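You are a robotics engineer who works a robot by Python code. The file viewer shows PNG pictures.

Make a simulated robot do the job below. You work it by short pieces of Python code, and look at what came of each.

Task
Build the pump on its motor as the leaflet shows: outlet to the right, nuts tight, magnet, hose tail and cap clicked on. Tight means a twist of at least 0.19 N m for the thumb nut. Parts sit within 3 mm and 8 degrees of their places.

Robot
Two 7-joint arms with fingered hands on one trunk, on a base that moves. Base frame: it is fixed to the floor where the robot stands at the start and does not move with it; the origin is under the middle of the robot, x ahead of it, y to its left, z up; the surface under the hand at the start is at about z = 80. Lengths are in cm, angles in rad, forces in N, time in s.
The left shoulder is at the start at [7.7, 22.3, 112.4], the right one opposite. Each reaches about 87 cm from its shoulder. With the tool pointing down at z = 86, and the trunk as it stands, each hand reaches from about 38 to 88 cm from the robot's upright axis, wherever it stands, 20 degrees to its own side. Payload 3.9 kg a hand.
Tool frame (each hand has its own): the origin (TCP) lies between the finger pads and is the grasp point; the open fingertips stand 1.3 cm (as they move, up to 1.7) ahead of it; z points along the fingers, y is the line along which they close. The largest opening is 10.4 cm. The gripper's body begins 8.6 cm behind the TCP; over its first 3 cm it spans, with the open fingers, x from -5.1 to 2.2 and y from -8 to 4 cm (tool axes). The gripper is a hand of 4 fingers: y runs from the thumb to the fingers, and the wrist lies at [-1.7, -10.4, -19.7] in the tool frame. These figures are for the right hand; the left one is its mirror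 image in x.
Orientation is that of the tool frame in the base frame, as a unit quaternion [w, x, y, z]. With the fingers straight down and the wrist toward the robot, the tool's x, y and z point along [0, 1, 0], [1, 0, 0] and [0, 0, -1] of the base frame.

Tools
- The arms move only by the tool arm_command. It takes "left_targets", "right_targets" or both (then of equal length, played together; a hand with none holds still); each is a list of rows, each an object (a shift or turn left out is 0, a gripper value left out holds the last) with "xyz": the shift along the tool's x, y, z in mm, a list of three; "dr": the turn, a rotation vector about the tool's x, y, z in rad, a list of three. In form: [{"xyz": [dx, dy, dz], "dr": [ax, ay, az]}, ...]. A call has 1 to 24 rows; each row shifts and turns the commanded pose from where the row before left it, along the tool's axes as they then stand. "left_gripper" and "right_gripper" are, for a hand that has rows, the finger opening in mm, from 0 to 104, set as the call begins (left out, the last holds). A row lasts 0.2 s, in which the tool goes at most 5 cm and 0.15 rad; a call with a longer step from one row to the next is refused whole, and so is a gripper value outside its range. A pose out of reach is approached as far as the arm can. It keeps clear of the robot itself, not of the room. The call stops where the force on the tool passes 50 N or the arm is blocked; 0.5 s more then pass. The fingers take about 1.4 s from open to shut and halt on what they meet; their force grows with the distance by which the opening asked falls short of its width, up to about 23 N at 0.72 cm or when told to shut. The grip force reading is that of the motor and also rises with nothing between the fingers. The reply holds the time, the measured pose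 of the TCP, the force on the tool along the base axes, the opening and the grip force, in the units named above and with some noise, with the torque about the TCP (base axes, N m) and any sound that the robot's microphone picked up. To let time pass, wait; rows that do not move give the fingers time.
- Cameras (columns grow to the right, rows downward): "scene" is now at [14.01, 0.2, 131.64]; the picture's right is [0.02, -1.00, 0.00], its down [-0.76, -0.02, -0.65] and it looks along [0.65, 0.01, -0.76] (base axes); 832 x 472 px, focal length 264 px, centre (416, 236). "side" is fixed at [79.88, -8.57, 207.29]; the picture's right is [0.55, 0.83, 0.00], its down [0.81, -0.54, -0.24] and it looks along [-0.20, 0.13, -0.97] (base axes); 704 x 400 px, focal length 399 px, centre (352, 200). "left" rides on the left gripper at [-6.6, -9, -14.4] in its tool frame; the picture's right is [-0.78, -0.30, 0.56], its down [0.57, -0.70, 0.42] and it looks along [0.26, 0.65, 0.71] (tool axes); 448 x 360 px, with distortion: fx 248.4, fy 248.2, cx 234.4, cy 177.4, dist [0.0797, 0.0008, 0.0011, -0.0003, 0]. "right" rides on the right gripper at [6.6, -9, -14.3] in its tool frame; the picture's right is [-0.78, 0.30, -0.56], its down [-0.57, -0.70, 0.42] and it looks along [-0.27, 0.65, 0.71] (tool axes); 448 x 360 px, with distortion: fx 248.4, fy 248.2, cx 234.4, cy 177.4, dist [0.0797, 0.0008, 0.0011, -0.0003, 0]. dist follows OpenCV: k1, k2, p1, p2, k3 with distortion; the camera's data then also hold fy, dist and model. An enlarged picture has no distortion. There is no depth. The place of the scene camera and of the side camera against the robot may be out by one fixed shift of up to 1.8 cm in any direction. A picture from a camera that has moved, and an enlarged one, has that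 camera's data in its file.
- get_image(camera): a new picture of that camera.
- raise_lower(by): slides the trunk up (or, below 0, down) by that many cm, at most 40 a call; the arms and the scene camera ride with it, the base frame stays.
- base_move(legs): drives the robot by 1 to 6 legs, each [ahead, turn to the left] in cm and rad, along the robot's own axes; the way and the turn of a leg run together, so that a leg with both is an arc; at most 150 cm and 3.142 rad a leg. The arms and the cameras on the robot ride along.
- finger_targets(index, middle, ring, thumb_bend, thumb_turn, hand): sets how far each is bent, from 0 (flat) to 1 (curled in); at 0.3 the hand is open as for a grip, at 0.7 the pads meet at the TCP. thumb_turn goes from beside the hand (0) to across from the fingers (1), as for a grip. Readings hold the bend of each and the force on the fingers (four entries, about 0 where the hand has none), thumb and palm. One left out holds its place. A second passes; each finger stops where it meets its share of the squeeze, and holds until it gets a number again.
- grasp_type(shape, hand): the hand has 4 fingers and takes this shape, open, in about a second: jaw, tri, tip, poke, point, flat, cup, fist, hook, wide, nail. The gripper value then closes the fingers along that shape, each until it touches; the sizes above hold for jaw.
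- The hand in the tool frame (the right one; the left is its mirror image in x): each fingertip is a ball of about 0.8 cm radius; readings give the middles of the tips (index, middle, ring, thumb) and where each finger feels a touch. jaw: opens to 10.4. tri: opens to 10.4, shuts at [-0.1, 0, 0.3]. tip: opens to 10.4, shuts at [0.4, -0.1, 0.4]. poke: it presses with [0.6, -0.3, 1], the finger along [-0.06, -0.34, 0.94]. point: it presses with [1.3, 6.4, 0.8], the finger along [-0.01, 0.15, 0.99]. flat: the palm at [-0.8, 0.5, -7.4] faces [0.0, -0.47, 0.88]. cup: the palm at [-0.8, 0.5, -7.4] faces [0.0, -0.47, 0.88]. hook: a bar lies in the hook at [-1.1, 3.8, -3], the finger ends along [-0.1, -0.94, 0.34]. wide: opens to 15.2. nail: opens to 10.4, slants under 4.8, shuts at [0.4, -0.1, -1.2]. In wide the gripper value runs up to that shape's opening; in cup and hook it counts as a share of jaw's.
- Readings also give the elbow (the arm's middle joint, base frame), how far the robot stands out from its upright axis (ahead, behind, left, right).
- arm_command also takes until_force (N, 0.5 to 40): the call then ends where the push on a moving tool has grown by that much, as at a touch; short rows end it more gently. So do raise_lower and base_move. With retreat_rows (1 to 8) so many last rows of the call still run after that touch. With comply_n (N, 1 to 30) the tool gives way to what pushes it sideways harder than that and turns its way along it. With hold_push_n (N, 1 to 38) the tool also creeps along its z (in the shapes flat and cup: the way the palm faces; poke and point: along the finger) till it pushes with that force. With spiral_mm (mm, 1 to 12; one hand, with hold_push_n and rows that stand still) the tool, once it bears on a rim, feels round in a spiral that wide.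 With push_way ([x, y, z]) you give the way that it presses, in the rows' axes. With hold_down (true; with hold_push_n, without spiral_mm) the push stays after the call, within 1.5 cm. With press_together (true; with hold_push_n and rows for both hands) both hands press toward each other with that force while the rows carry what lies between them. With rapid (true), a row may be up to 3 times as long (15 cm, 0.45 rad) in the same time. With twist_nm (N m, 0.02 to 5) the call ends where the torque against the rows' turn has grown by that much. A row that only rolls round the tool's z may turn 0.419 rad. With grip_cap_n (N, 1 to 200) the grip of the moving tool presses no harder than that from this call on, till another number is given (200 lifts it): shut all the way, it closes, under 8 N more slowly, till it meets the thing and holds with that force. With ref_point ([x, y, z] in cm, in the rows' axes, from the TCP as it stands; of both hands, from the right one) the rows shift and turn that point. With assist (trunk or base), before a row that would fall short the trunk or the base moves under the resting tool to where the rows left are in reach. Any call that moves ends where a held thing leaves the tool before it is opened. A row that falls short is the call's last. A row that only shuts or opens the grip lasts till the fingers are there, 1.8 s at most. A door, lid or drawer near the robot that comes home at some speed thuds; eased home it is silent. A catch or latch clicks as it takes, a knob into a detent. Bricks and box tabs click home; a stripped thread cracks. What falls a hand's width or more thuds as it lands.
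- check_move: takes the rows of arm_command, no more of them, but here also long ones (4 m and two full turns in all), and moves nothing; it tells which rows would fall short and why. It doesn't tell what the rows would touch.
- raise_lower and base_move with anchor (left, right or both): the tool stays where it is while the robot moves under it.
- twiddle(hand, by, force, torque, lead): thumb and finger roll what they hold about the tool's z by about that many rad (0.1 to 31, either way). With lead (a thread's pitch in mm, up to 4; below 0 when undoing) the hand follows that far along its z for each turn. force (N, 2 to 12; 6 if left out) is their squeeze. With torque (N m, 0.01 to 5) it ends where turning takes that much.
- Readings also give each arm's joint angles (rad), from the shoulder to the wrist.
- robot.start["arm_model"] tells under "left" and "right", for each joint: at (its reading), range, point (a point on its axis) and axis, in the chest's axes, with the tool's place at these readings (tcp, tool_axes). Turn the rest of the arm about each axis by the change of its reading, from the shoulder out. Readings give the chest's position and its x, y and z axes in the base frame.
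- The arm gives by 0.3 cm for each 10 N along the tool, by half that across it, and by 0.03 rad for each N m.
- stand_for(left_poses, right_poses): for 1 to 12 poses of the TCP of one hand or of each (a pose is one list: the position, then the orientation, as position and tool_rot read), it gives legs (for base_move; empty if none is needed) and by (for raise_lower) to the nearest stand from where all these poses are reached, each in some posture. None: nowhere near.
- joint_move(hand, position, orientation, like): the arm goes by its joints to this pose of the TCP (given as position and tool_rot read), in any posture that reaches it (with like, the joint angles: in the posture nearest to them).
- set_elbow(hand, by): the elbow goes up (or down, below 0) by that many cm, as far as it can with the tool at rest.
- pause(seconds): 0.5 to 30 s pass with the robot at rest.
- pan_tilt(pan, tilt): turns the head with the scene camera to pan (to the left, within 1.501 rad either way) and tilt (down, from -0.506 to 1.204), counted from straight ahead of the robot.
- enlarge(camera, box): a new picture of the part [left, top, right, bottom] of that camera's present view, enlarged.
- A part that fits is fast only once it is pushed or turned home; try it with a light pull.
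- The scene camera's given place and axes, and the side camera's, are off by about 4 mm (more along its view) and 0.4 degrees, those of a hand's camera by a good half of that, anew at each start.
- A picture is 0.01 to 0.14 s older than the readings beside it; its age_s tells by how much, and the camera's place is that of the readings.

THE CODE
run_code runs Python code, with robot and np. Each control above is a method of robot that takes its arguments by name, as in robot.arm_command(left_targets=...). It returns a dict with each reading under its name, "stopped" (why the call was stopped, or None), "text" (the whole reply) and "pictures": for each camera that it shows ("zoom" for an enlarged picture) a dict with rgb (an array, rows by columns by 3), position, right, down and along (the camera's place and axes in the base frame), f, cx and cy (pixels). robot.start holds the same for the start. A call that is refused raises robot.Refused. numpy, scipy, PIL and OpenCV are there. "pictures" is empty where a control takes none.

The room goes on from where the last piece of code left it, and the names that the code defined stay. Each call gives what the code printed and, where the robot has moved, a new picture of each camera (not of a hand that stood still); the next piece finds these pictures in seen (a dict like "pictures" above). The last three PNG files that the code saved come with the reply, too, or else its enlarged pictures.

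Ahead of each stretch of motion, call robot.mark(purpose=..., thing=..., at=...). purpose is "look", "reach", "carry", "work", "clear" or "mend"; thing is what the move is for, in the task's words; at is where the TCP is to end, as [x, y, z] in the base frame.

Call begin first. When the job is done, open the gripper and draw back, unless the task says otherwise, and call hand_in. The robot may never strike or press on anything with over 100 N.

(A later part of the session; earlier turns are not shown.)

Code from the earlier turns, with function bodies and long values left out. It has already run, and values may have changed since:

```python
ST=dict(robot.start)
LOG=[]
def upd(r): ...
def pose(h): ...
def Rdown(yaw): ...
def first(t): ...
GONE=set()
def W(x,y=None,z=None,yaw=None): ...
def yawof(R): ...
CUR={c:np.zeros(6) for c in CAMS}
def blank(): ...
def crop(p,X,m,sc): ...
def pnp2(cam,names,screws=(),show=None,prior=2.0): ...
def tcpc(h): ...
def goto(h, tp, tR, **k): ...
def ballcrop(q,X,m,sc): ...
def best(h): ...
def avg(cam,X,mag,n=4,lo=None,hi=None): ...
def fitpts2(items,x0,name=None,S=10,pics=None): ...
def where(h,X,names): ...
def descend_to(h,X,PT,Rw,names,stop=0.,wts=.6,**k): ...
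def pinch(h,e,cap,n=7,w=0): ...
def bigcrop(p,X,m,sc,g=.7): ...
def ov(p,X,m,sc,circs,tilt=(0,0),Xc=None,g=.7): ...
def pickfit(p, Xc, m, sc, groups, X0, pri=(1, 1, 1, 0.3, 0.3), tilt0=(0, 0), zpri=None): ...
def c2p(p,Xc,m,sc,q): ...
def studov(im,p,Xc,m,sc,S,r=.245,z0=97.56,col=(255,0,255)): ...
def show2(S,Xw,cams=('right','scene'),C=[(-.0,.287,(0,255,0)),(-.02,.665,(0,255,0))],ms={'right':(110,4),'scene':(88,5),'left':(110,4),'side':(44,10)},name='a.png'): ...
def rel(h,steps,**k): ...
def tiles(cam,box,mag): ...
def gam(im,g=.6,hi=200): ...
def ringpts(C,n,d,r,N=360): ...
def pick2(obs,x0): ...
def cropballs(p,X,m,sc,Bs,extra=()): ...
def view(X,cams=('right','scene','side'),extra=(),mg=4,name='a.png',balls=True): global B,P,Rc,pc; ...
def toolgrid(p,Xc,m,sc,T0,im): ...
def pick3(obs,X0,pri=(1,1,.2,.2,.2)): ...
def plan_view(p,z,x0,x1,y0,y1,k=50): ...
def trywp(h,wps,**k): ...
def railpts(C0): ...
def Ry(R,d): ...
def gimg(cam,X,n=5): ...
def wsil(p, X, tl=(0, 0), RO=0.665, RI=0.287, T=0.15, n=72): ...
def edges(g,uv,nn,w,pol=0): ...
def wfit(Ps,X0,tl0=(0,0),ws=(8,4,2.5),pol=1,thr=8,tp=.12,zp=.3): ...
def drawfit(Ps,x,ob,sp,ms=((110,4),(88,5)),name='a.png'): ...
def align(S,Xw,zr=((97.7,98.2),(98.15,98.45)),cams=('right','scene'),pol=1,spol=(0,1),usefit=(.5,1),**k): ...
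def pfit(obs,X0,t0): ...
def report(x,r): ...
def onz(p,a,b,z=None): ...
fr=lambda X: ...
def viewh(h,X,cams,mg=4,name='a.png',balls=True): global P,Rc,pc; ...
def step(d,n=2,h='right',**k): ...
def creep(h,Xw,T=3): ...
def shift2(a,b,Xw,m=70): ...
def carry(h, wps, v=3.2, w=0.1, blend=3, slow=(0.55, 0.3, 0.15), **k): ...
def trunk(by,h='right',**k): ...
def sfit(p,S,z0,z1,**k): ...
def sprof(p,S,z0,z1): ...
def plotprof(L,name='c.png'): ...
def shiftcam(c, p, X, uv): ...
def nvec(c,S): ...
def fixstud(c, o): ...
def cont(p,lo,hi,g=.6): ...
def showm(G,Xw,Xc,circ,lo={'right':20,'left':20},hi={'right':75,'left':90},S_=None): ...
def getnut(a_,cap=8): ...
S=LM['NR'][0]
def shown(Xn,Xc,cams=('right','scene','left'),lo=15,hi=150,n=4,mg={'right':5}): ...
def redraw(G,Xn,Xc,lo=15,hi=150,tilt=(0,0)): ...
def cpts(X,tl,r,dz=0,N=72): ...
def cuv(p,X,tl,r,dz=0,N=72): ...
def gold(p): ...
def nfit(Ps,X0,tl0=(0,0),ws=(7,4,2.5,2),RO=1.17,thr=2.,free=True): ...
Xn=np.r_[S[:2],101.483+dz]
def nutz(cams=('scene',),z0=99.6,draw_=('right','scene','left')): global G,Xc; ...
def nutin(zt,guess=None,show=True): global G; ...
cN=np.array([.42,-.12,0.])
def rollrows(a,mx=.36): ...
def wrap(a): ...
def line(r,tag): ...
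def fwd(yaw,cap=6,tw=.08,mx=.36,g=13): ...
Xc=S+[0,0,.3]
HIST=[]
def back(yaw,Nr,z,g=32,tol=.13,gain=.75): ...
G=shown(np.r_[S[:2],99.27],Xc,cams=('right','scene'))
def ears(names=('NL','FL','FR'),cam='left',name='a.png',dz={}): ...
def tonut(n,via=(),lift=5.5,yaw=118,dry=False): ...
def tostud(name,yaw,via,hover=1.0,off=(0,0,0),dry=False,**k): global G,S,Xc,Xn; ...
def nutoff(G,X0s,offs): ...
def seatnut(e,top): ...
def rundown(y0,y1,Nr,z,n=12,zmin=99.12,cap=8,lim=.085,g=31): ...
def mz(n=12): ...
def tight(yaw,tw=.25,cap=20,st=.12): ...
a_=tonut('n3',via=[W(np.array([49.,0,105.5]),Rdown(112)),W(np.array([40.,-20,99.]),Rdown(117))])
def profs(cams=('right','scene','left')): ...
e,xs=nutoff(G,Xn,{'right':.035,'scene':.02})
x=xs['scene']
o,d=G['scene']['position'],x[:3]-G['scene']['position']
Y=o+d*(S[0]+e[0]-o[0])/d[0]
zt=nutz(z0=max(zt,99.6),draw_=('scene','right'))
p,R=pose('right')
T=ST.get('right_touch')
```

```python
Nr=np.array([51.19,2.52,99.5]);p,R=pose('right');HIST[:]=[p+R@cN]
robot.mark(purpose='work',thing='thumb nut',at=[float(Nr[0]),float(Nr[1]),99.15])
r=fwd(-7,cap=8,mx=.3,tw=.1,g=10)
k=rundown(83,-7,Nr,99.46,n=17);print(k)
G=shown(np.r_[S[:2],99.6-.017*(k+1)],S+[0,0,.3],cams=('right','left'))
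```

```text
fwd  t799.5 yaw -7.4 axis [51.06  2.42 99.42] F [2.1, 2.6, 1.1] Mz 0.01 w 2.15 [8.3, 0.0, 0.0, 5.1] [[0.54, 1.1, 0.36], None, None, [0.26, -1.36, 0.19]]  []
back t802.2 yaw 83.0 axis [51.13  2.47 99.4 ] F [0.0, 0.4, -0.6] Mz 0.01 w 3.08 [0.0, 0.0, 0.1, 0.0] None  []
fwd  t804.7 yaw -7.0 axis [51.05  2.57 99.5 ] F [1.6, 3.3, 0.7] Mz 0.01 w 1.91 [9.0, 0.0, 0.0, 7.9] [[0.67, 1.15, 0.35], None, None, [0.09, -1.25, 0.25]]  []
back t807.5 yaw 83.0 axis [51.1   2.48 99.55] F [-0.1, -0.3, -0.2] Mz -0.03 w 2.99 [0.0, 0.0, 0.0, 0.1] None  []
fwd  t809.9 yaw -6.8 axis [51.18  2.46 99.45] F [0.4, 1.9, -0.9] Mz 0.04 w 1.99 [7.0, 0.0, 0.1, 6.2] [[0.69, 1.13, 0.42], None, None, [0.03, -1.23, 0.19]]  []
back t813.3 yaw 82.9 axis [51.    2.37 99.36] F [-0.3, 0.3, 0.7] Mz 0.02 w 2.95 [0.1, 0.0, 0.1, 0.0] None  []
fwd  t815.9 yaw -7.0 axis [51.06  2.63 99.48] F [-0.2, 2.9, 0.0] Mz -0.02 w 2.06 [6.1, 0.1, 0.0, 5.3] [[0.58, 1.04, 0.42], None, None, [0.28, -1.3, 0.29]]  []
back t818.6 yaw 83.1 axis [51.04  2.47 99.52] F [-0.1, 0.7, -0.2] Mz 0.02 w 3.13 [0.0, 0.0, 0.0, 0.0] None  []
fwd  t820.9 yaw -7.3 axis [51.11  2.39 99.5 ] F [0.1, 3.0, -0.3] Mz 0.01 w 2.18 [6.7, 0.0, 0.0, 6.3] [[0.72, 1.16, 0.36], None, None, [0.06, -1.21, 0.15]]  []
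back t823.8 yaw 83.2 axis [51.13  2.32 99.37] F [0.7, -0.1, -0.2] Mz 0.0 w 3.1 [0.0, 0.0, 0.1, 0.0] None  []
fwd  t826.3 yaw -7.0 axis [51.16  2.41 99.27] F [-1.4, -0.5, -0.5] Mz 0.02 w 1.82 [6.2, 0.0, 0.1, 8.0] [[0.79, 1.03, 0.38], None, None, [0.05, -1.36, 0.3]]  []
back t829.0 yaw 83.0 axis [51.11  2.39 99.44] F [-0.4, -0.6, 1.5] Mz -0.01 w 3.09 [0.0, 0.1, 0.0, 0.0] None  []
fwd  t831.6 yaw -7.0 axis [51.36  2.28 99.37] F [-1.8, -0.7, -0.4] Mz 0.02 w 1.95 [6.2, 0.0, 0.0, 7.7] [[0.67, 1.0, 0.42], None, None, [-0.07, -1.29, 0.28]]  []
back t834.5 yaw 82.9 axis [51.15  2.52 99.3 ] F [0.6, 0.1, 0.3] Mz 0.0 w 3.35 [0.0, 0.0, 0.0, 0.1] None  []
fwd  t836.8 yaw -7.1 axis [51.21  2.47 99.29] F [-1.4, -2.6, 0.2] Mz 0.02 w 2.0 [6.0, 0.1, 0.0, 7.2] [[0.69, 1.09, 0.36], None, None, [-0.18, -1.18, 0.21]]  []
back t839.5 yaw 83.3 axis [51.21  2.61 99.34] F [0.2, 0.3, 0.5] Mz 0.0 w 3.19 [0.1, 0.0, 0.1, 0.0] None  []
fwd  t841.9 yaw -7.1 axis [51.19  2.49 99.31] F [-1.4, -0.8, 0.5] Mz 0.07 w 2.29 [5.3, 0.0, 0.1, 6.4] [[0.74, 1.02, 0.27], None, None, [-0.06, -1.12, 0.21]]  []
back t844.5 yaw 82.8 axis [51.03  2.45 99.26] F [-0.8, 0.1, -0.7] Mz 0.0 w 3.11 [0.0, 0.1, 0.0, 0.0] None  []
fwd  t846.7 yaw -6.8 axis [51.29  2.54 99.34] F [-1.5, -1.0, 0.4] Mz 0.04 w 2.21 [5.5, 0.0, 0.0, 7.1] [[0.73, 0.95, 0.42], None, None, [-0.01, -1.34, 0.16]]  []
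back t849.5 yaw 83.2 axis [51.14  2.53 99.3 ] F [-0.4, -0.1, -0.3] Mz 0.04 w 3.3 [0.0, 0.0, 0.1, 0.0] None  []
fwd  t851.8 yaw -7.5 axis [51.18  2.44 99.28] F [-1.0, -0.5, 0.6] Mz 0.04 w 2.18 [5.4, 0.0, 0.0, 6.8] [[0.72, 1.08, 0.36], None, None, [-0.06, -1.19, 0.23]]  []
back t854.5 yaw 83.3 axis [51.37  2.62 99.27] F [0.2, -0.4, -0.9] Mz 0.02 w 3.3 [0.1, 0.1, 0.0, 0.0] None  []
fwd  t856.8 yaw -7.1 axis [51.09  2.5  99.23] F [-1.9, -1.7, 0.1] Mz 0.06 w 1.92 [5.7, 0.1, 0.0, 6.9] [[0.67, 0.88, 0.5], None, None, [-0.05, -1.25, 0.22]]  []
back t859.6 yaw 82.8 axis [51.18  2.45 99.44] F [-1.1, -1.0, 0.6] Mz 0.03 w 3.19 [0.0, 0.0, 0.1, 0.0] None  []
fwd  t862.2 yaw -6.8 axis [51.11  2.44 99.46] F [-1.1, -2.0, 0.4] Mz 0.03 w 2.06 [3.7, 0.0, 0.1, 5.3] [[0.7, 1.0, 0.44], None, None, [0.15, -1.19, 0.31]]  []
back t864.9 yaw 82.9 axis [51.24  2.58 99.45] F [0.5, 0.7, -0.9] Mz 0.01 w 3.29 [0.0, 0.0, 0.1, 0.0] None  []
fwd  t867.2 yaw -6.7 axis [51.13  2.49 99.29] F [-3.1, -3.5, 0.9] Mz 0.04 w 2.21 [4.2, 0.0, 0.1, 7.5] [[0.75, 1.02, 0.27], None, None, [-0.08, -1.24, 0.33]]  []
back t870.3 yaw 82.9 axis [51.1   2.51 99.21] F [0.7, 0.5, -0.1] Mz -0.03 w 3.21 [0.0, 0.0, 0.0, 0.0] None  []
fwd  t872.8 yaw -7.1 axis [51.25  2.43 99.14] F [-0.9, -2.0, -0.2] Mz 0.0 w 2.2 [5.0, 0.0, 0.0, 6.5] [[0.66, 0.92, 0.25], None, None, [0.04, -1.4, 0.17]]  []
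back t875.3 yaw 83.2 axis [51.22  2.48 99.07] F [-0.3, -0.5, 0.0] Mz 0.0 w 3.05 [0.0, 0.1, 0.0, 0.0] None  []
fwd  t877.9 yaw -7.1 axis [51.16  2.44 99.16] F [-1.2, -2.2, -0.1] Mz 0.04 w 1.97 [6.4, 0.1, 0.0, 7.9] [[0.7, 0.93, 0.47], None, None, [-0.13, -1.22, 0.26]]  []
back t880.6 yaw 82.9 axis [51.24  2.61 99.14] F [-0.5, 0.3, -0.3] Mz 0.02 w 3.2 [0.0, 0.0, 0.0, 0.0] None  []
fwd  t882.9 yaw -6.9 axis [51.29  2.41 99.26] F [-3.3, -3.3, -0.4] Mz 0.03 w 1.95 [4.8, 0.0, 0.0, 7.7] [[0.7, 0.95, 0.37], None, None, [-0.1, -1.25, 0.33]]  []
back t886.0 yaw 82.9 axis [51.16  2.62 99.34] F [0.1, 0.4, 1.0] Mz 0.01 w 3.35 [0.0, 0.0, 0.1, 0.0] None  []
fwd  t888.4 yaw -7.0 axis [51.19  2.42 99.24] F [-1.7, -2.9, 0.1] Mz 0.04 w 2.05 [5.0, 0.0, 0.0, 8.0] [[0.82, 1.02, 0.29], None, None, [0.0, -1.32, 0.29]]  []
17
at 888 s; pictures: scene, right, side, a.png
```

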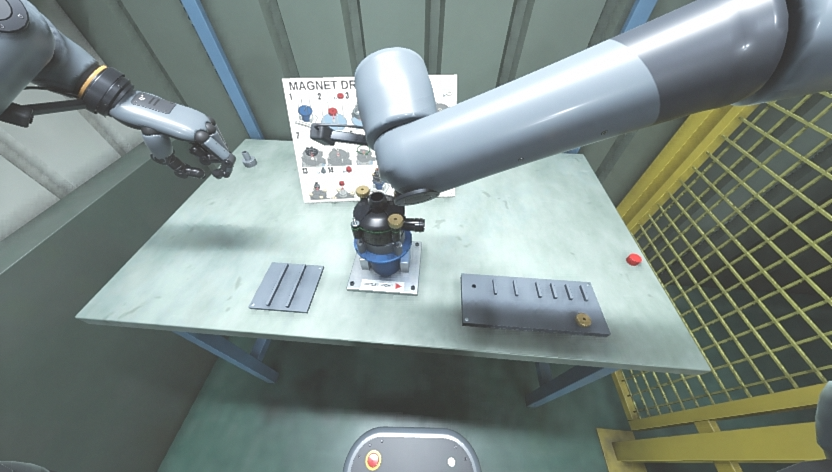

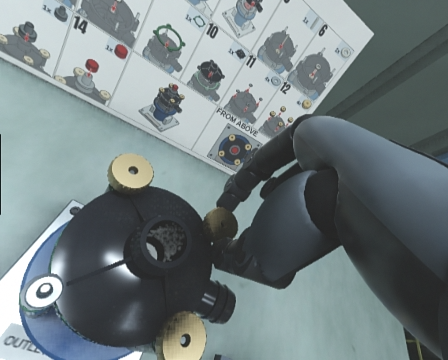

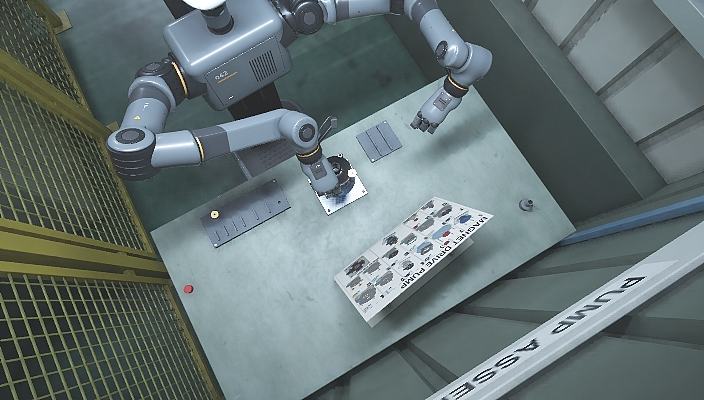

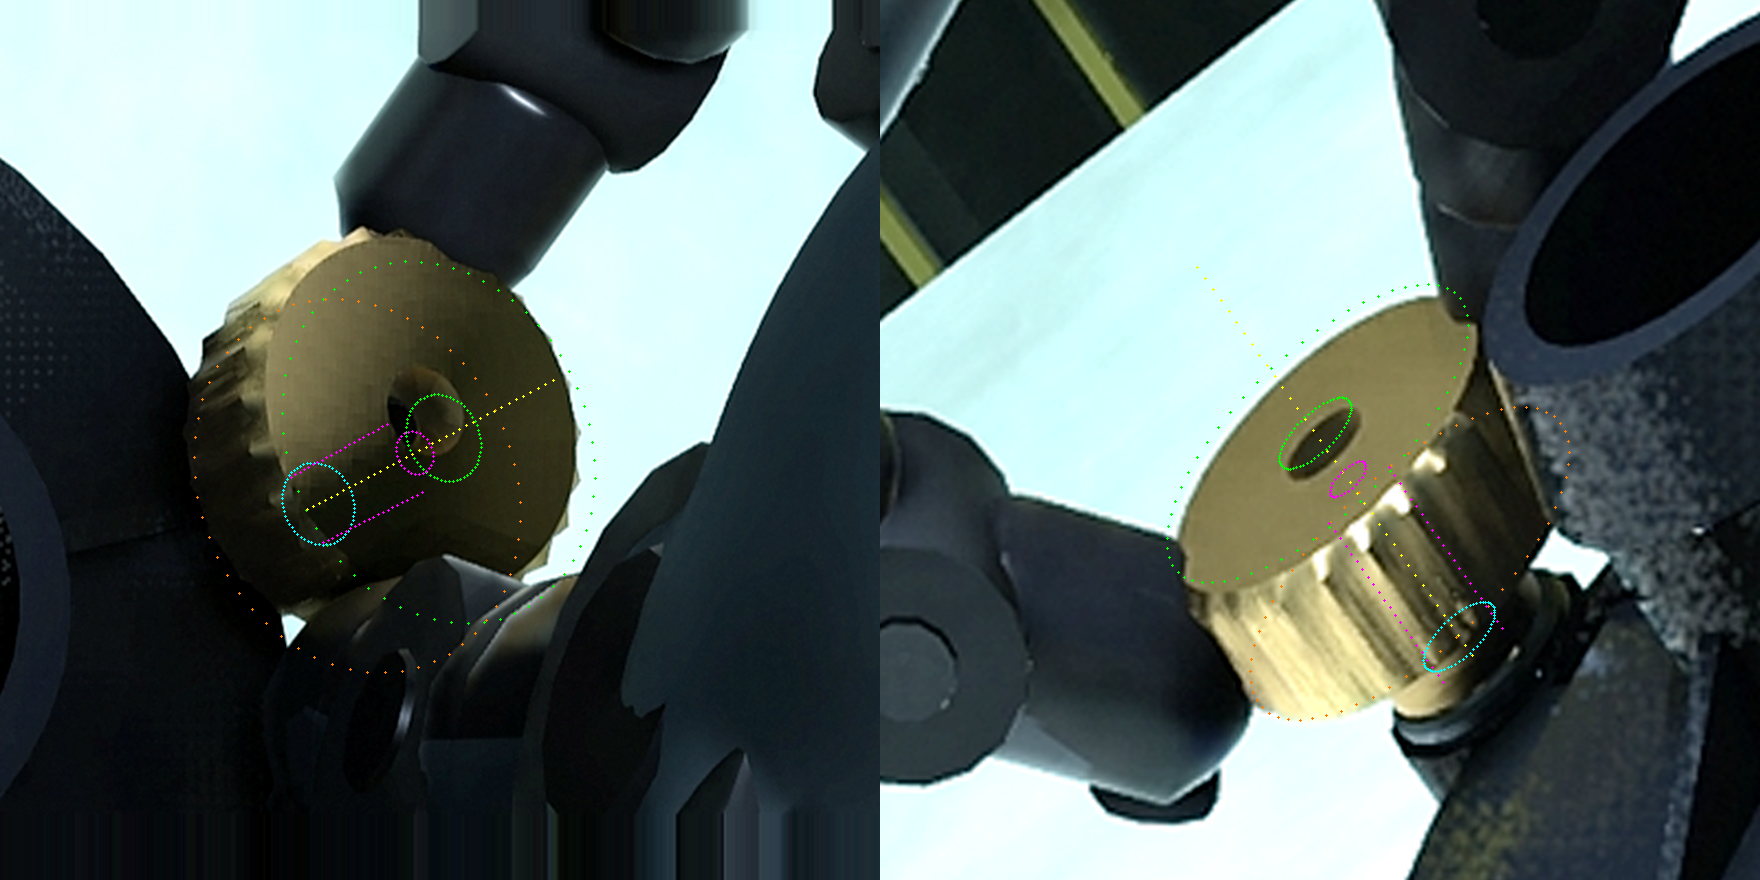

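```python
Nr=np.array([51.12,2.42,99.5])
def tighten(y0,y1,Nr,n=5,tw=.25,z=99.13,first_back=True):
    for i in range(n):
        if i or first_back:
            r=back(y0,Nr,z,g=31)
            if r['stopped'] or max(ST['right_finger forces'])>1.5: print('contact on the back stroke');return False
        r=tight(y1,tw=tw,st=.14)
        if r['stopped']: return True
        if abs(ST['right_moment'][2])>tw-.005 or np.linalg.norm(ST['right_wrist_force'])>14: return True
    return False
print(tighten(83,-7,Nr,n=3))
G=shown(np.r_[S[:2],99.26],S+[0,0,.3],cams=('right','left'))
pnp2('left',['NL']);ears(('NL',),name='b.png')
```

```text
back t891.5 yaw 83.0 axis [51.08  2.51 99.17] F [0.3, 0.1, -0.4] Mz 0.02 w 3.01 [0.0, 0.0, 0.0, 0.0] None  []
tight t895.2 yaw -7.4 axis [51.19  2.49 99.06] F [0.7, -0.1, -0.5] Mz 0.01 w 1.67 [20.5, 0.0, 0.0, 20.6] [[0.58, 1.09, 0.4], None, None, [0.1, -1.24, 0.25]]  []
    None [-0.03, -0.04, 0.01]
back t897.9 yaw 83.5 axis [51.15  2.61 99.09] F [0.9, -0.3, 1.5] Mz -0.02 w 3.13 [0.0, 0.0, 0.0, 0.0] None  []
tight t901.7 yaw -6.8 axis [51.27  2.54 98.9 ] F [0.0, 1.6, 1.3] Mz 0.11 w 1.4 [20.9, 0.1, 0.1, 20.4] [[0.74, 1.04, 0.37], None, None, [-0.1, -1.24, 0.19]]  []
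    None [0.03, -0.02, 0.11]
back t904.6 yaw 82.8 axis [51.13  2.41 99.11] F [0.4, -0.3, 0.0] Mz -0.06 w 3.1 [0.1, 0.0, 0.1, 0.1] None  []
tight t909.2 yaw -7.7 axis [51.45  1.77 99.16] F [4.6, -11.1, -0.1] Mz -0.05 w 1.32 [16.1, 0.0, 0.0, 15.0] [[0.81, 0.59, 0.36], None, None, [-0.18, -0.7, 0.01]]  []
    None [-0.03, -0.07, -0.05]
False
pnp ['NL'] d [ 0.054 -0.023 -0.022] [0.1 0.2 0.1] res sig 0.03
at 909 s; pictures: scene, right, side, a.png, b.png
```

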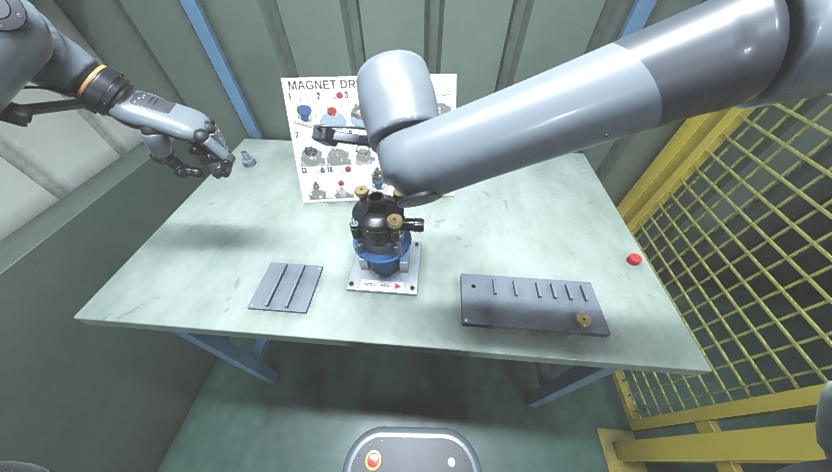

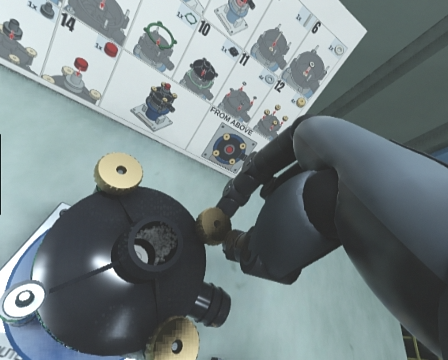

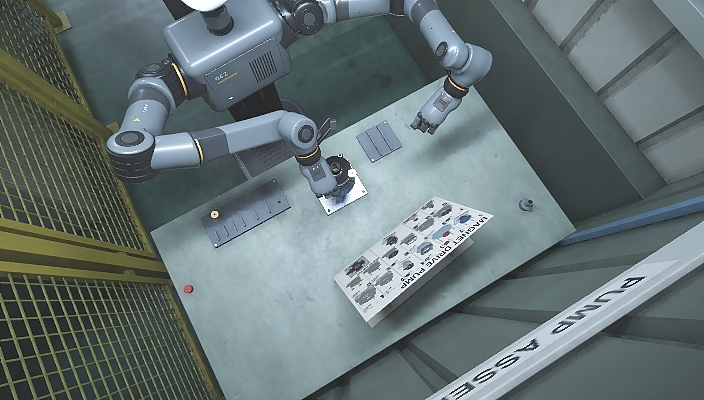

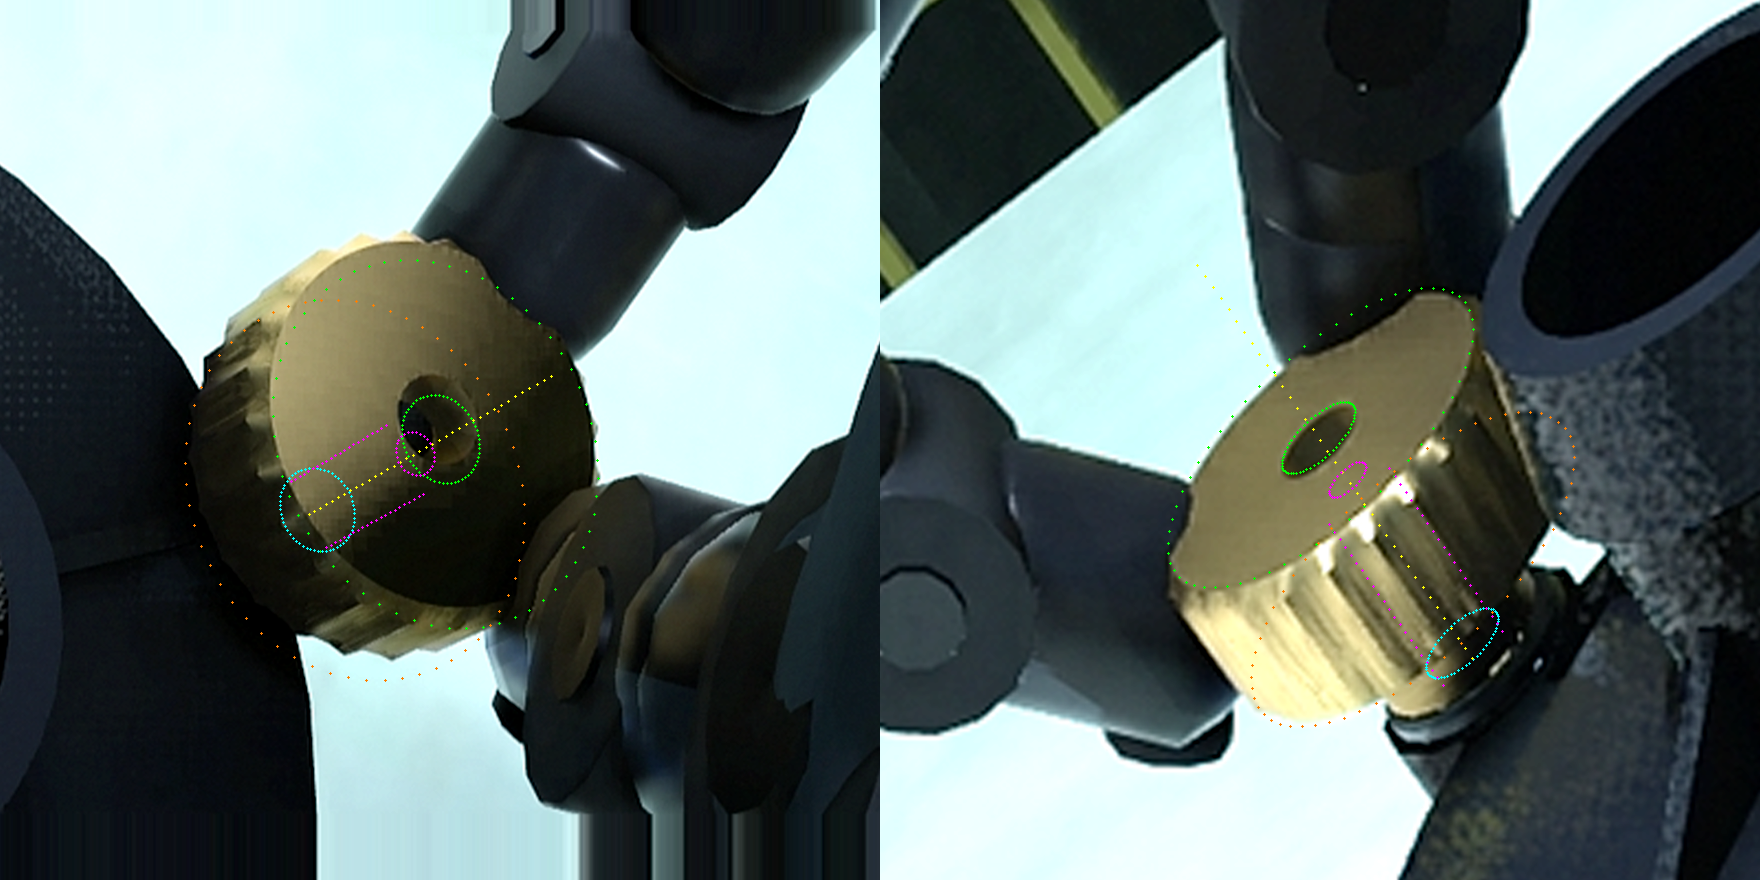

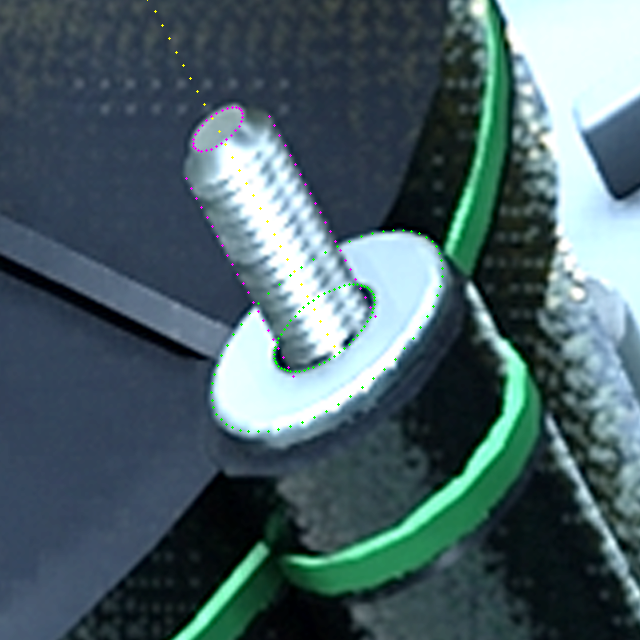

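```python
print([l for l in LOG[-1]['text'].split('\n') if 'robot x' in l or 'chest pos' in l],[l for l in LOG[-3]['text'].split('\n') if 'robot x' in l or 'chest pos' in l])
robot.mark(purpose='mend',thing='thumb nut',at=[float(Nr[0]),float(Nr[1]),99.15])
r=upd(robot.arm_command(right_targets=[{'xyz':[0,0,0]}]*2,right_gripper=33.));line(r,'open')
print([l for l in r['text'].split('\n') if 'robot x' in l or 'chest pos' in l])
pnp2('right',['NL'])
a_,Nr2=nutin(99.26)
```

```text
['robot x, y, heading: [-0.05, 0.05, -0.001]', 'chest position: [0.0, -0.19, 110.83]'] ['robot x, y, heading: [-0.05, 0.05, -0.001]', 'chest position: [-0.02, 0.12, 111.0]']
open t911.7 yaw -7.7 axis [51.44  2.04 99.01] F [-0.4, 0.7, 0.6] Mz 0.01 w 3.36 [0.1, 0.0, 0.1, 0.1] None  []
['robot x, y, heading: [-0.05, 0.05, -0.001]', 'chest position: [-0.03, -0.04, 110.68]']
pnp ['NL'] d [-0.015 -0.11   0.031] [0.1 0.  0.1] res sig 0.02
nut top [50.944  2.532 99.436] tilt [-0.2 -0.3] r 1.144 n [[78, 33]] med 0.45
nut top in reading tool frame [ 0.9   -0.507 -0.209] Nr [51.117  2.57  99.213] Nr-S [0.045 0.18  0.268]
at 912 s; pictures: scene, right, side, a.png
```

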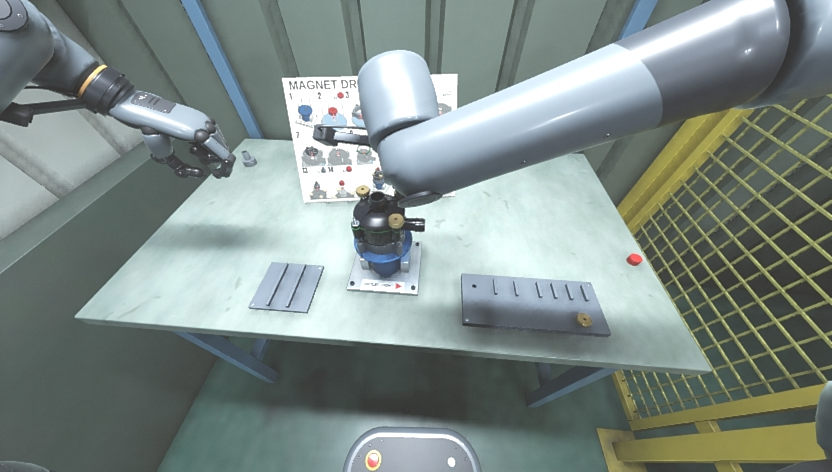

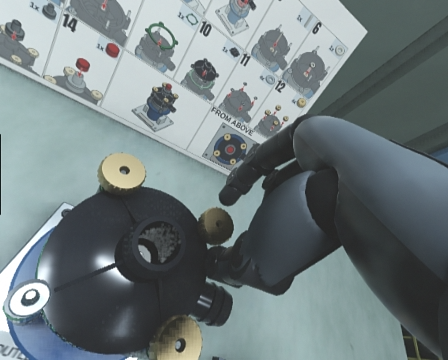

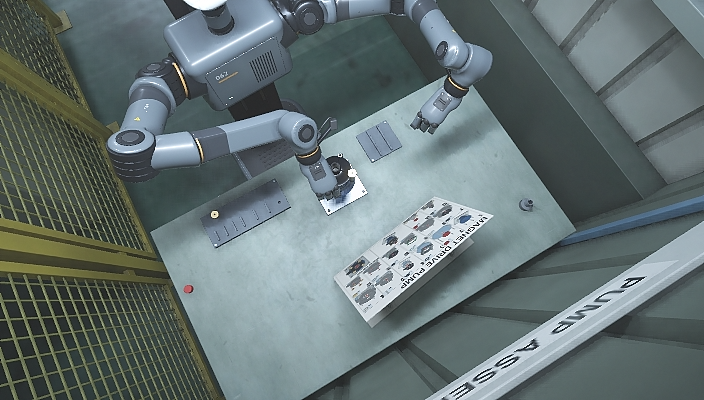

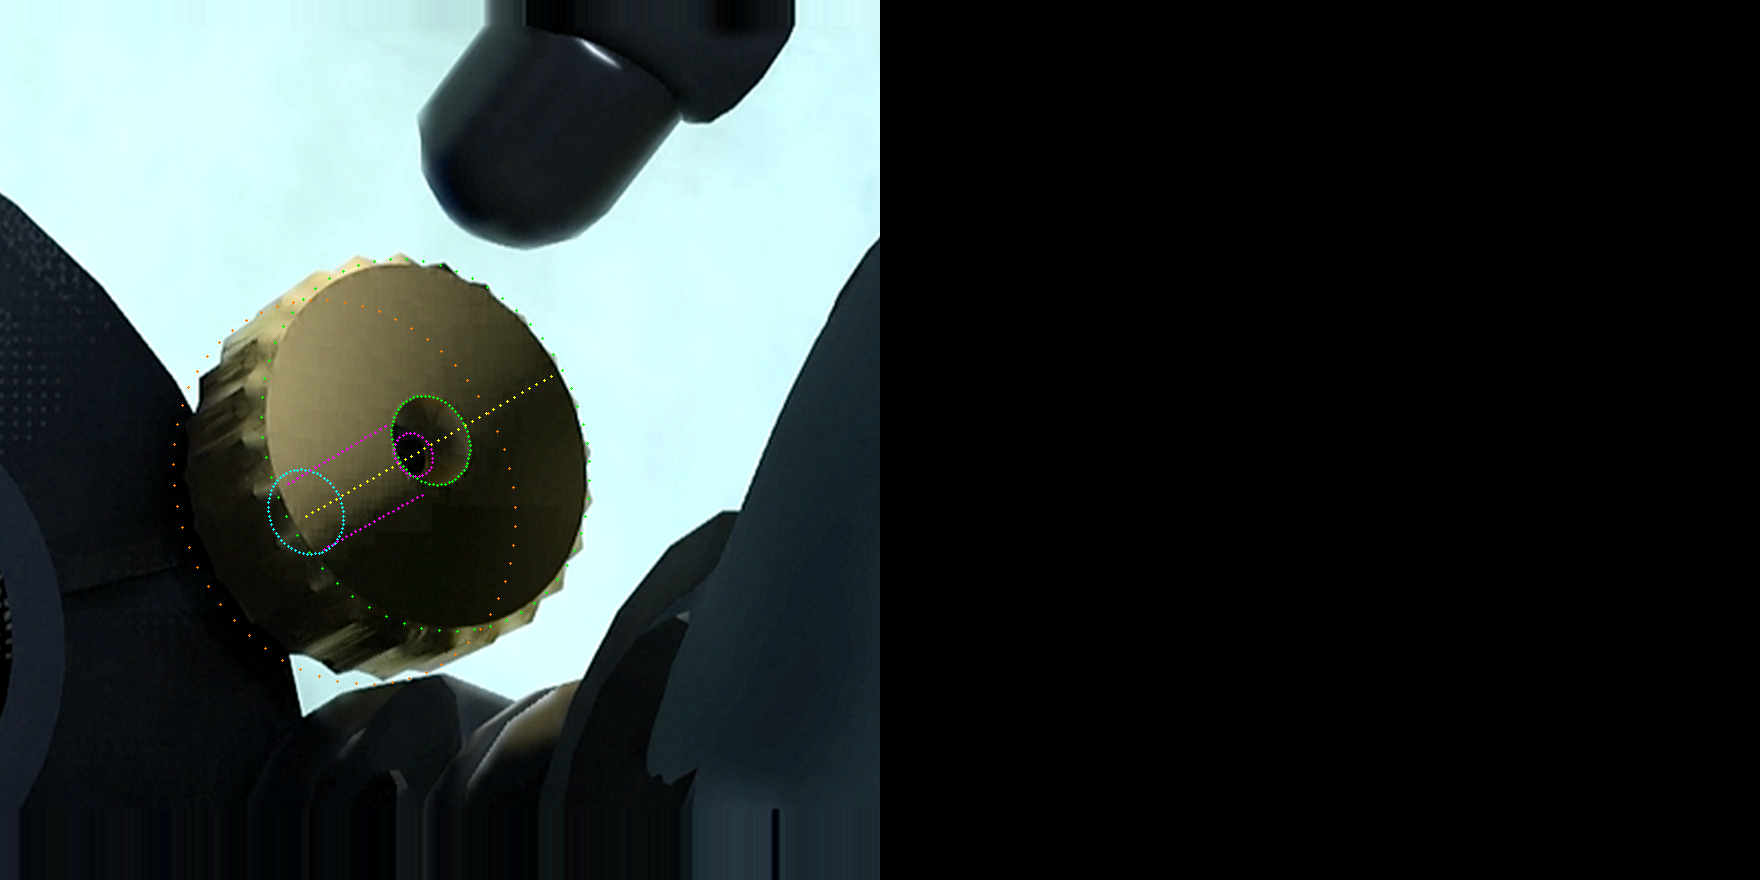

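```python
cN=np.array([.39,-.12,0.])
def recentre(a_,yaw,zoff=-.12):
    # a_: nut top in the tool frame; shift so that it lies on the pinch's middle, then roll about it
    p,R=pose('right');d=a_-np.r_[cN[:2],zoff];rows=[{'xyz':[float(x) for x in d*10]}]
    if abs(wrap(yawof(R)-yaw))>2: rows+=rollrows(np.radians(wrap(yawof(R)-yaw)),.3)
    r=upd(robot.arm_command(right_targets=rows,ref_point=[float(x) for x in cN]));line(r,'back');p,R=pose('right');HIST[:]=[p+R@cN];return r
r=recentre(a_,70)
CUR['right'][:]=0;pnp2('right',['NL'])
a_,Nr2=nutin(99.26)
print(ST['right_fingertips'])
```

```text
back t913.7 yaw 70.8 axis [50.8   2.97 99.13] F [0.4, -0.2, -0.8] Mz -0.02 w 3.36 [0.0, 0.0, 0.0, 0.1] None  []
pnp ['NL'] d [-0.128  0.038 -0.024] [-0.1 -0.2 -0.1] res sig 0.04
nut top [50.901  2.343 99.442] tilt [-0.1  0.3] r 1.149 n [[59, 35]] med 0.4
nut top in reading tool frame [-0.051 -0.528 -0.006] Nr [51.084  2.434 99.135] Nr-S [0.012 0.044 0.19 ]
[[0.91, 2.24, 0.33], [-1.15, -0.29, -4.62], [-2.99, -0.74, -5.41], [-0.02, -2.58, 0.41]]
at 914 s; pictures: scene, right, side, a.png
```

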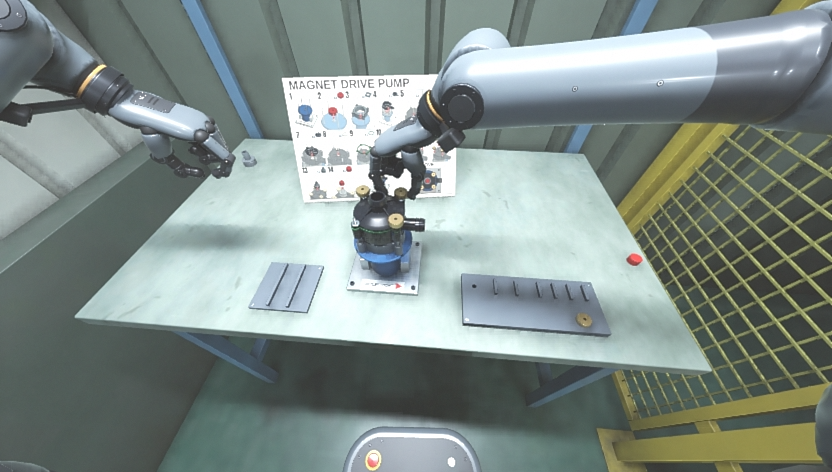

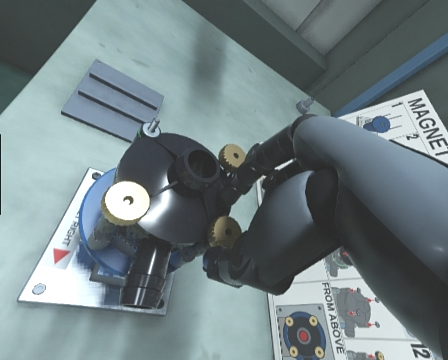

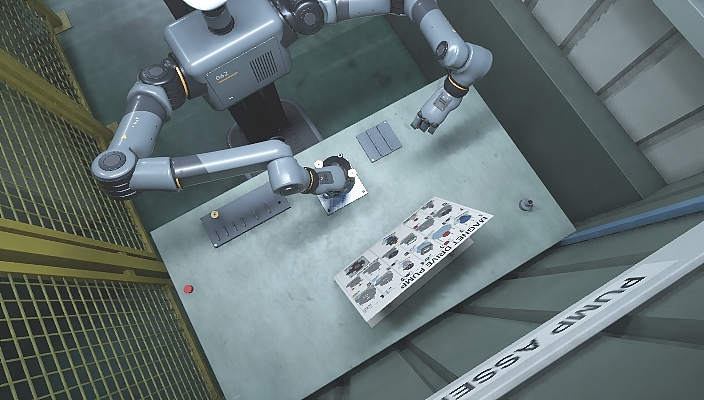

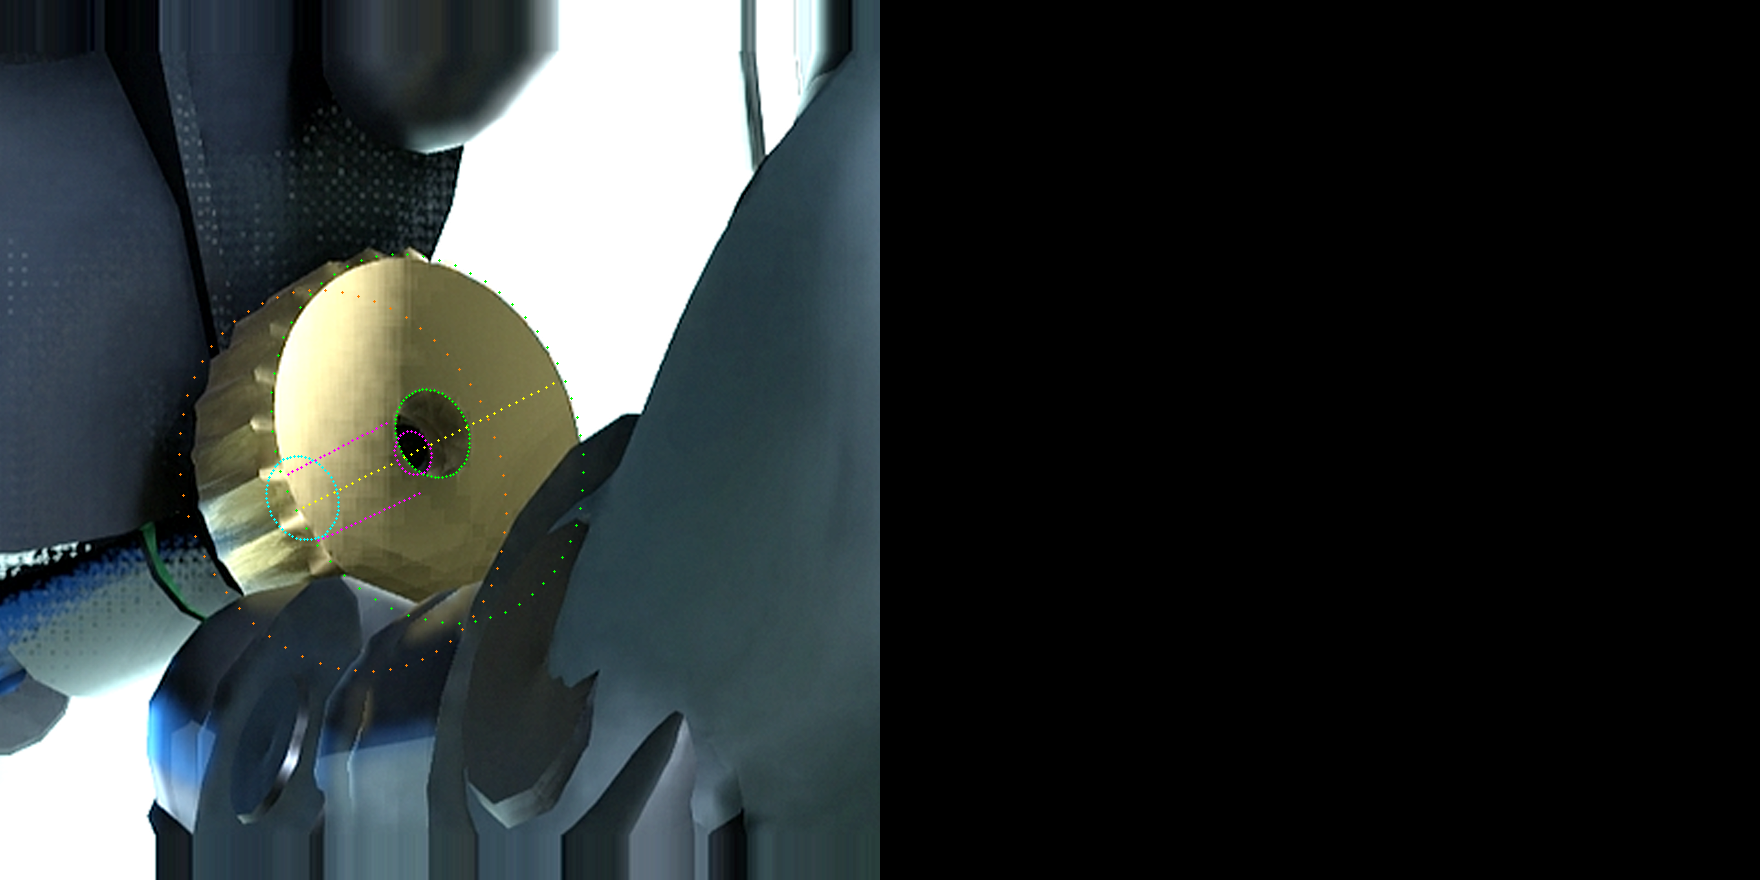

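```python
r=recentre(a_+[0,0,0],70.8,zoff=-.08)
CUR['right'][:]=0;pnp2('right',['NL'])
a_,Nr2=nutin(99.26)
print(ST['right_fingertips'])
```

```text
back t914.4 yaw 70.7 axis [51.1   2.36 99.09] F [0.1, -0.7, -1.0] Mz 0.02 w 3.36 [0.0, 0.0, 0.0, 0.1] None  []
pnp [] d [0. 0. 0.] [0. 0. 0.] res sig None
nut top [50.997  2.255 99.451] tilt [ 0.1 -0.1] r 1.151 n [[82, 30]] med 0.38
nut top in reading tool frame [ 0.246  0.011 -0.157] Nr [51.282  2.431 99.248] Nr-S [0.21  0.041 0.303]
[[0.91, 2.24, 0.33], [-1.15, -0.29, -4.62], [-2.99, -0.74, -5.41], [-0.02, -2.58, 0.41]]
at 914 s; pictures: scene, right, side, a.png
```

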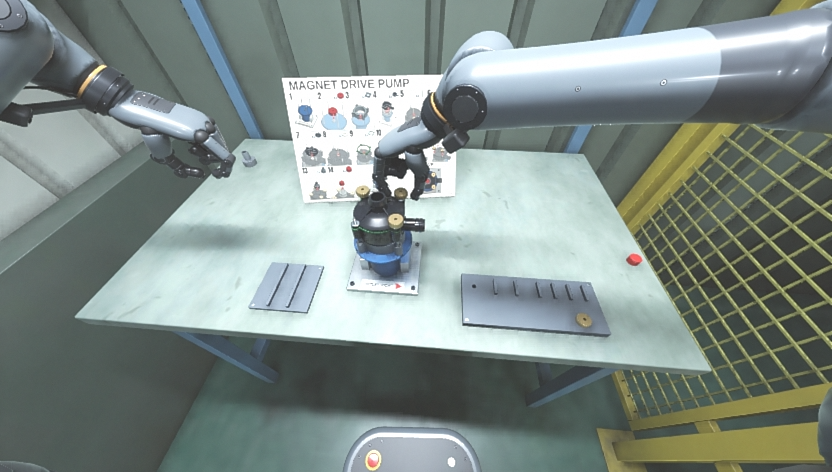

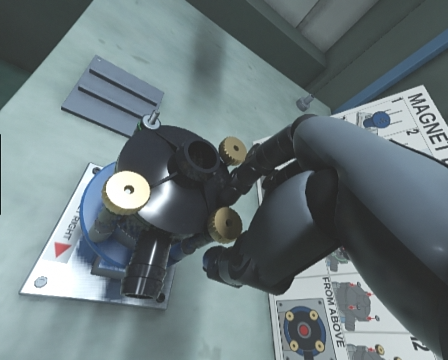

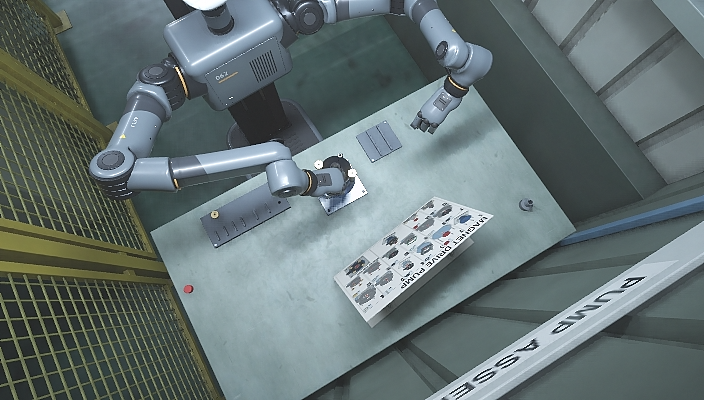

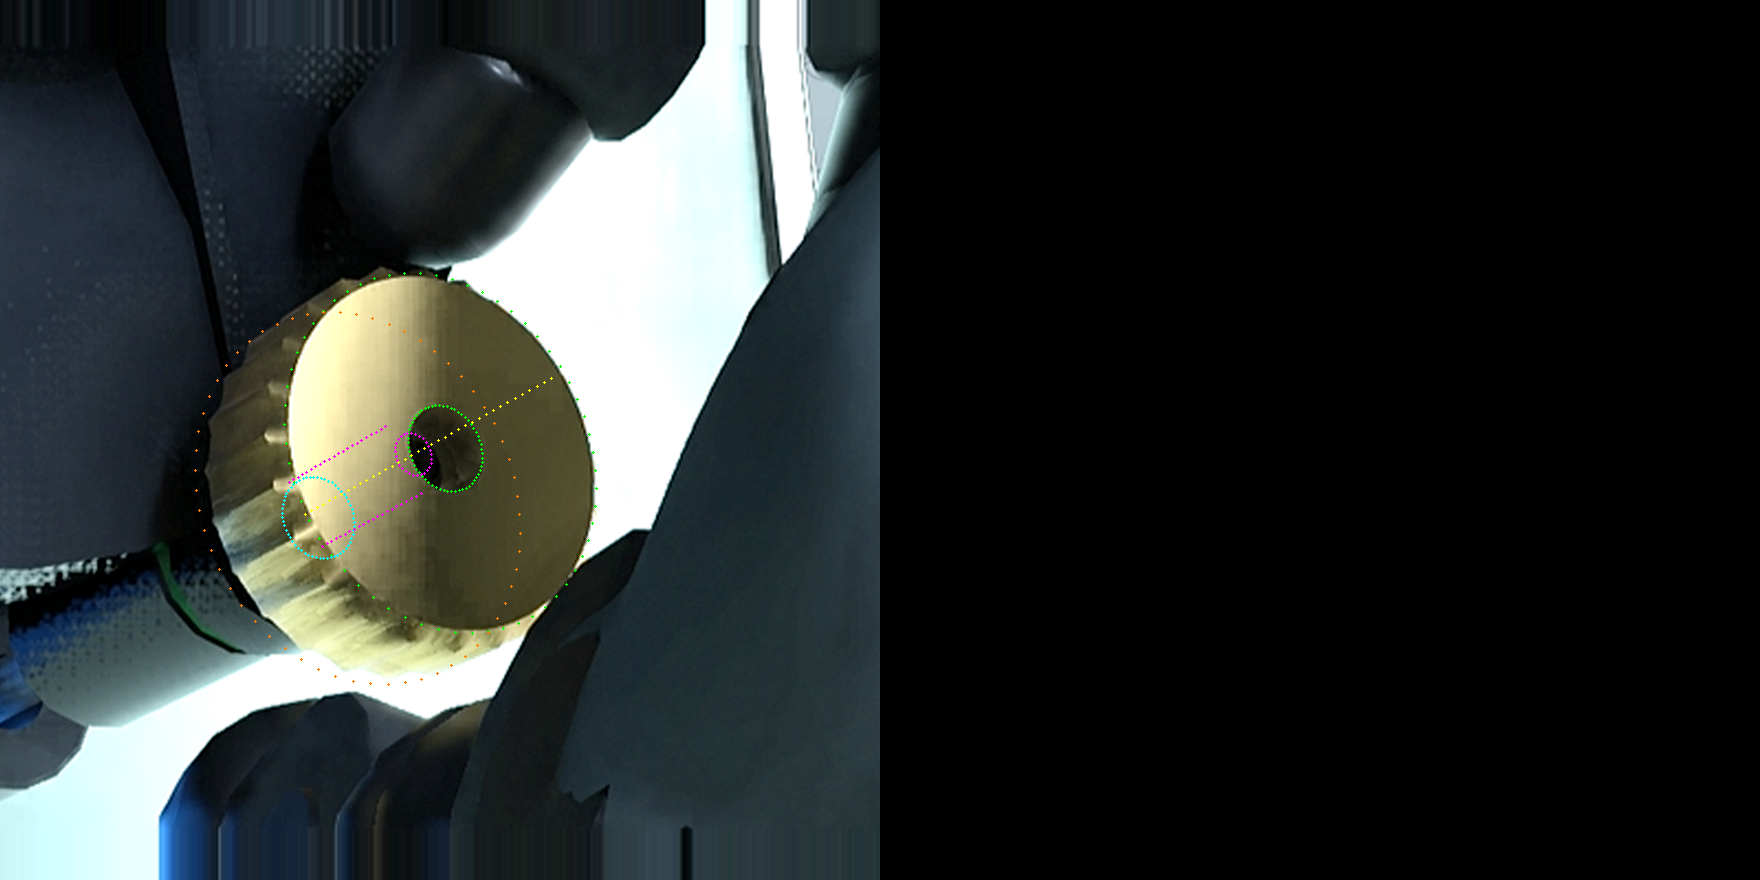

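```python
def moms(n=3):
    v=[ST['right_moment']];F=[ST['right_wrist_force']]
    for i in range(n):
        upd(robot.pause(seconds=.5));v.append(ST['right_moment']);F.append(ST['right_wrist_force'])
    return np.mean(v,0),np.mean(F,0)
def axtorque(Mm,F,c):
    p,R=pose('right');r_=R@np.r_[c[:2],0]*.01;return Mm[2]-np.cross(r_,F)[2]
def turn(deg,c,first=False,cap=22):
    a=np.radians(deg);n=int(np.ceil(abs(a)/.13));rows=([{'xyz':[0,0,0]}]*2 if first else [])+[{'xyz':[0,0,0],'dr':[0,0,float(a/n)]}]*n
    k=dict(right_gripper=6.,grip_cap_n=cap) if first else {}
    r=upd(robot.arm_command(right_targets=rows,ref_point=[float(x) for x in c],**k));line(r,'turn');t=axtorque(np.array(ST['right_moment']),np.array(ST['right_wrist_force']),c);print('    twist %.3f'%t);return t
c=np.array([.29,-.04,0])
robot.mark(purpose='work',thing='thumb nut',at=[float(a) for a in pose('right')[0]])
t=turn(24,c,first=True)
blank()
```

```text
turn t916.6 yaw 47.0 axis [50.86  2.76 99.01] F [-6.8, 4.1, -0.8] Mz 0.16 w 1.64 [23.0, 0.0, 0.0, 19.6] [[0.47, 1.08, 0.46], None, None, [-0.31, -1.18, 0.18]]  []
    twist 0.158
at 917 s; pictures: scene, right, side, z.png
```

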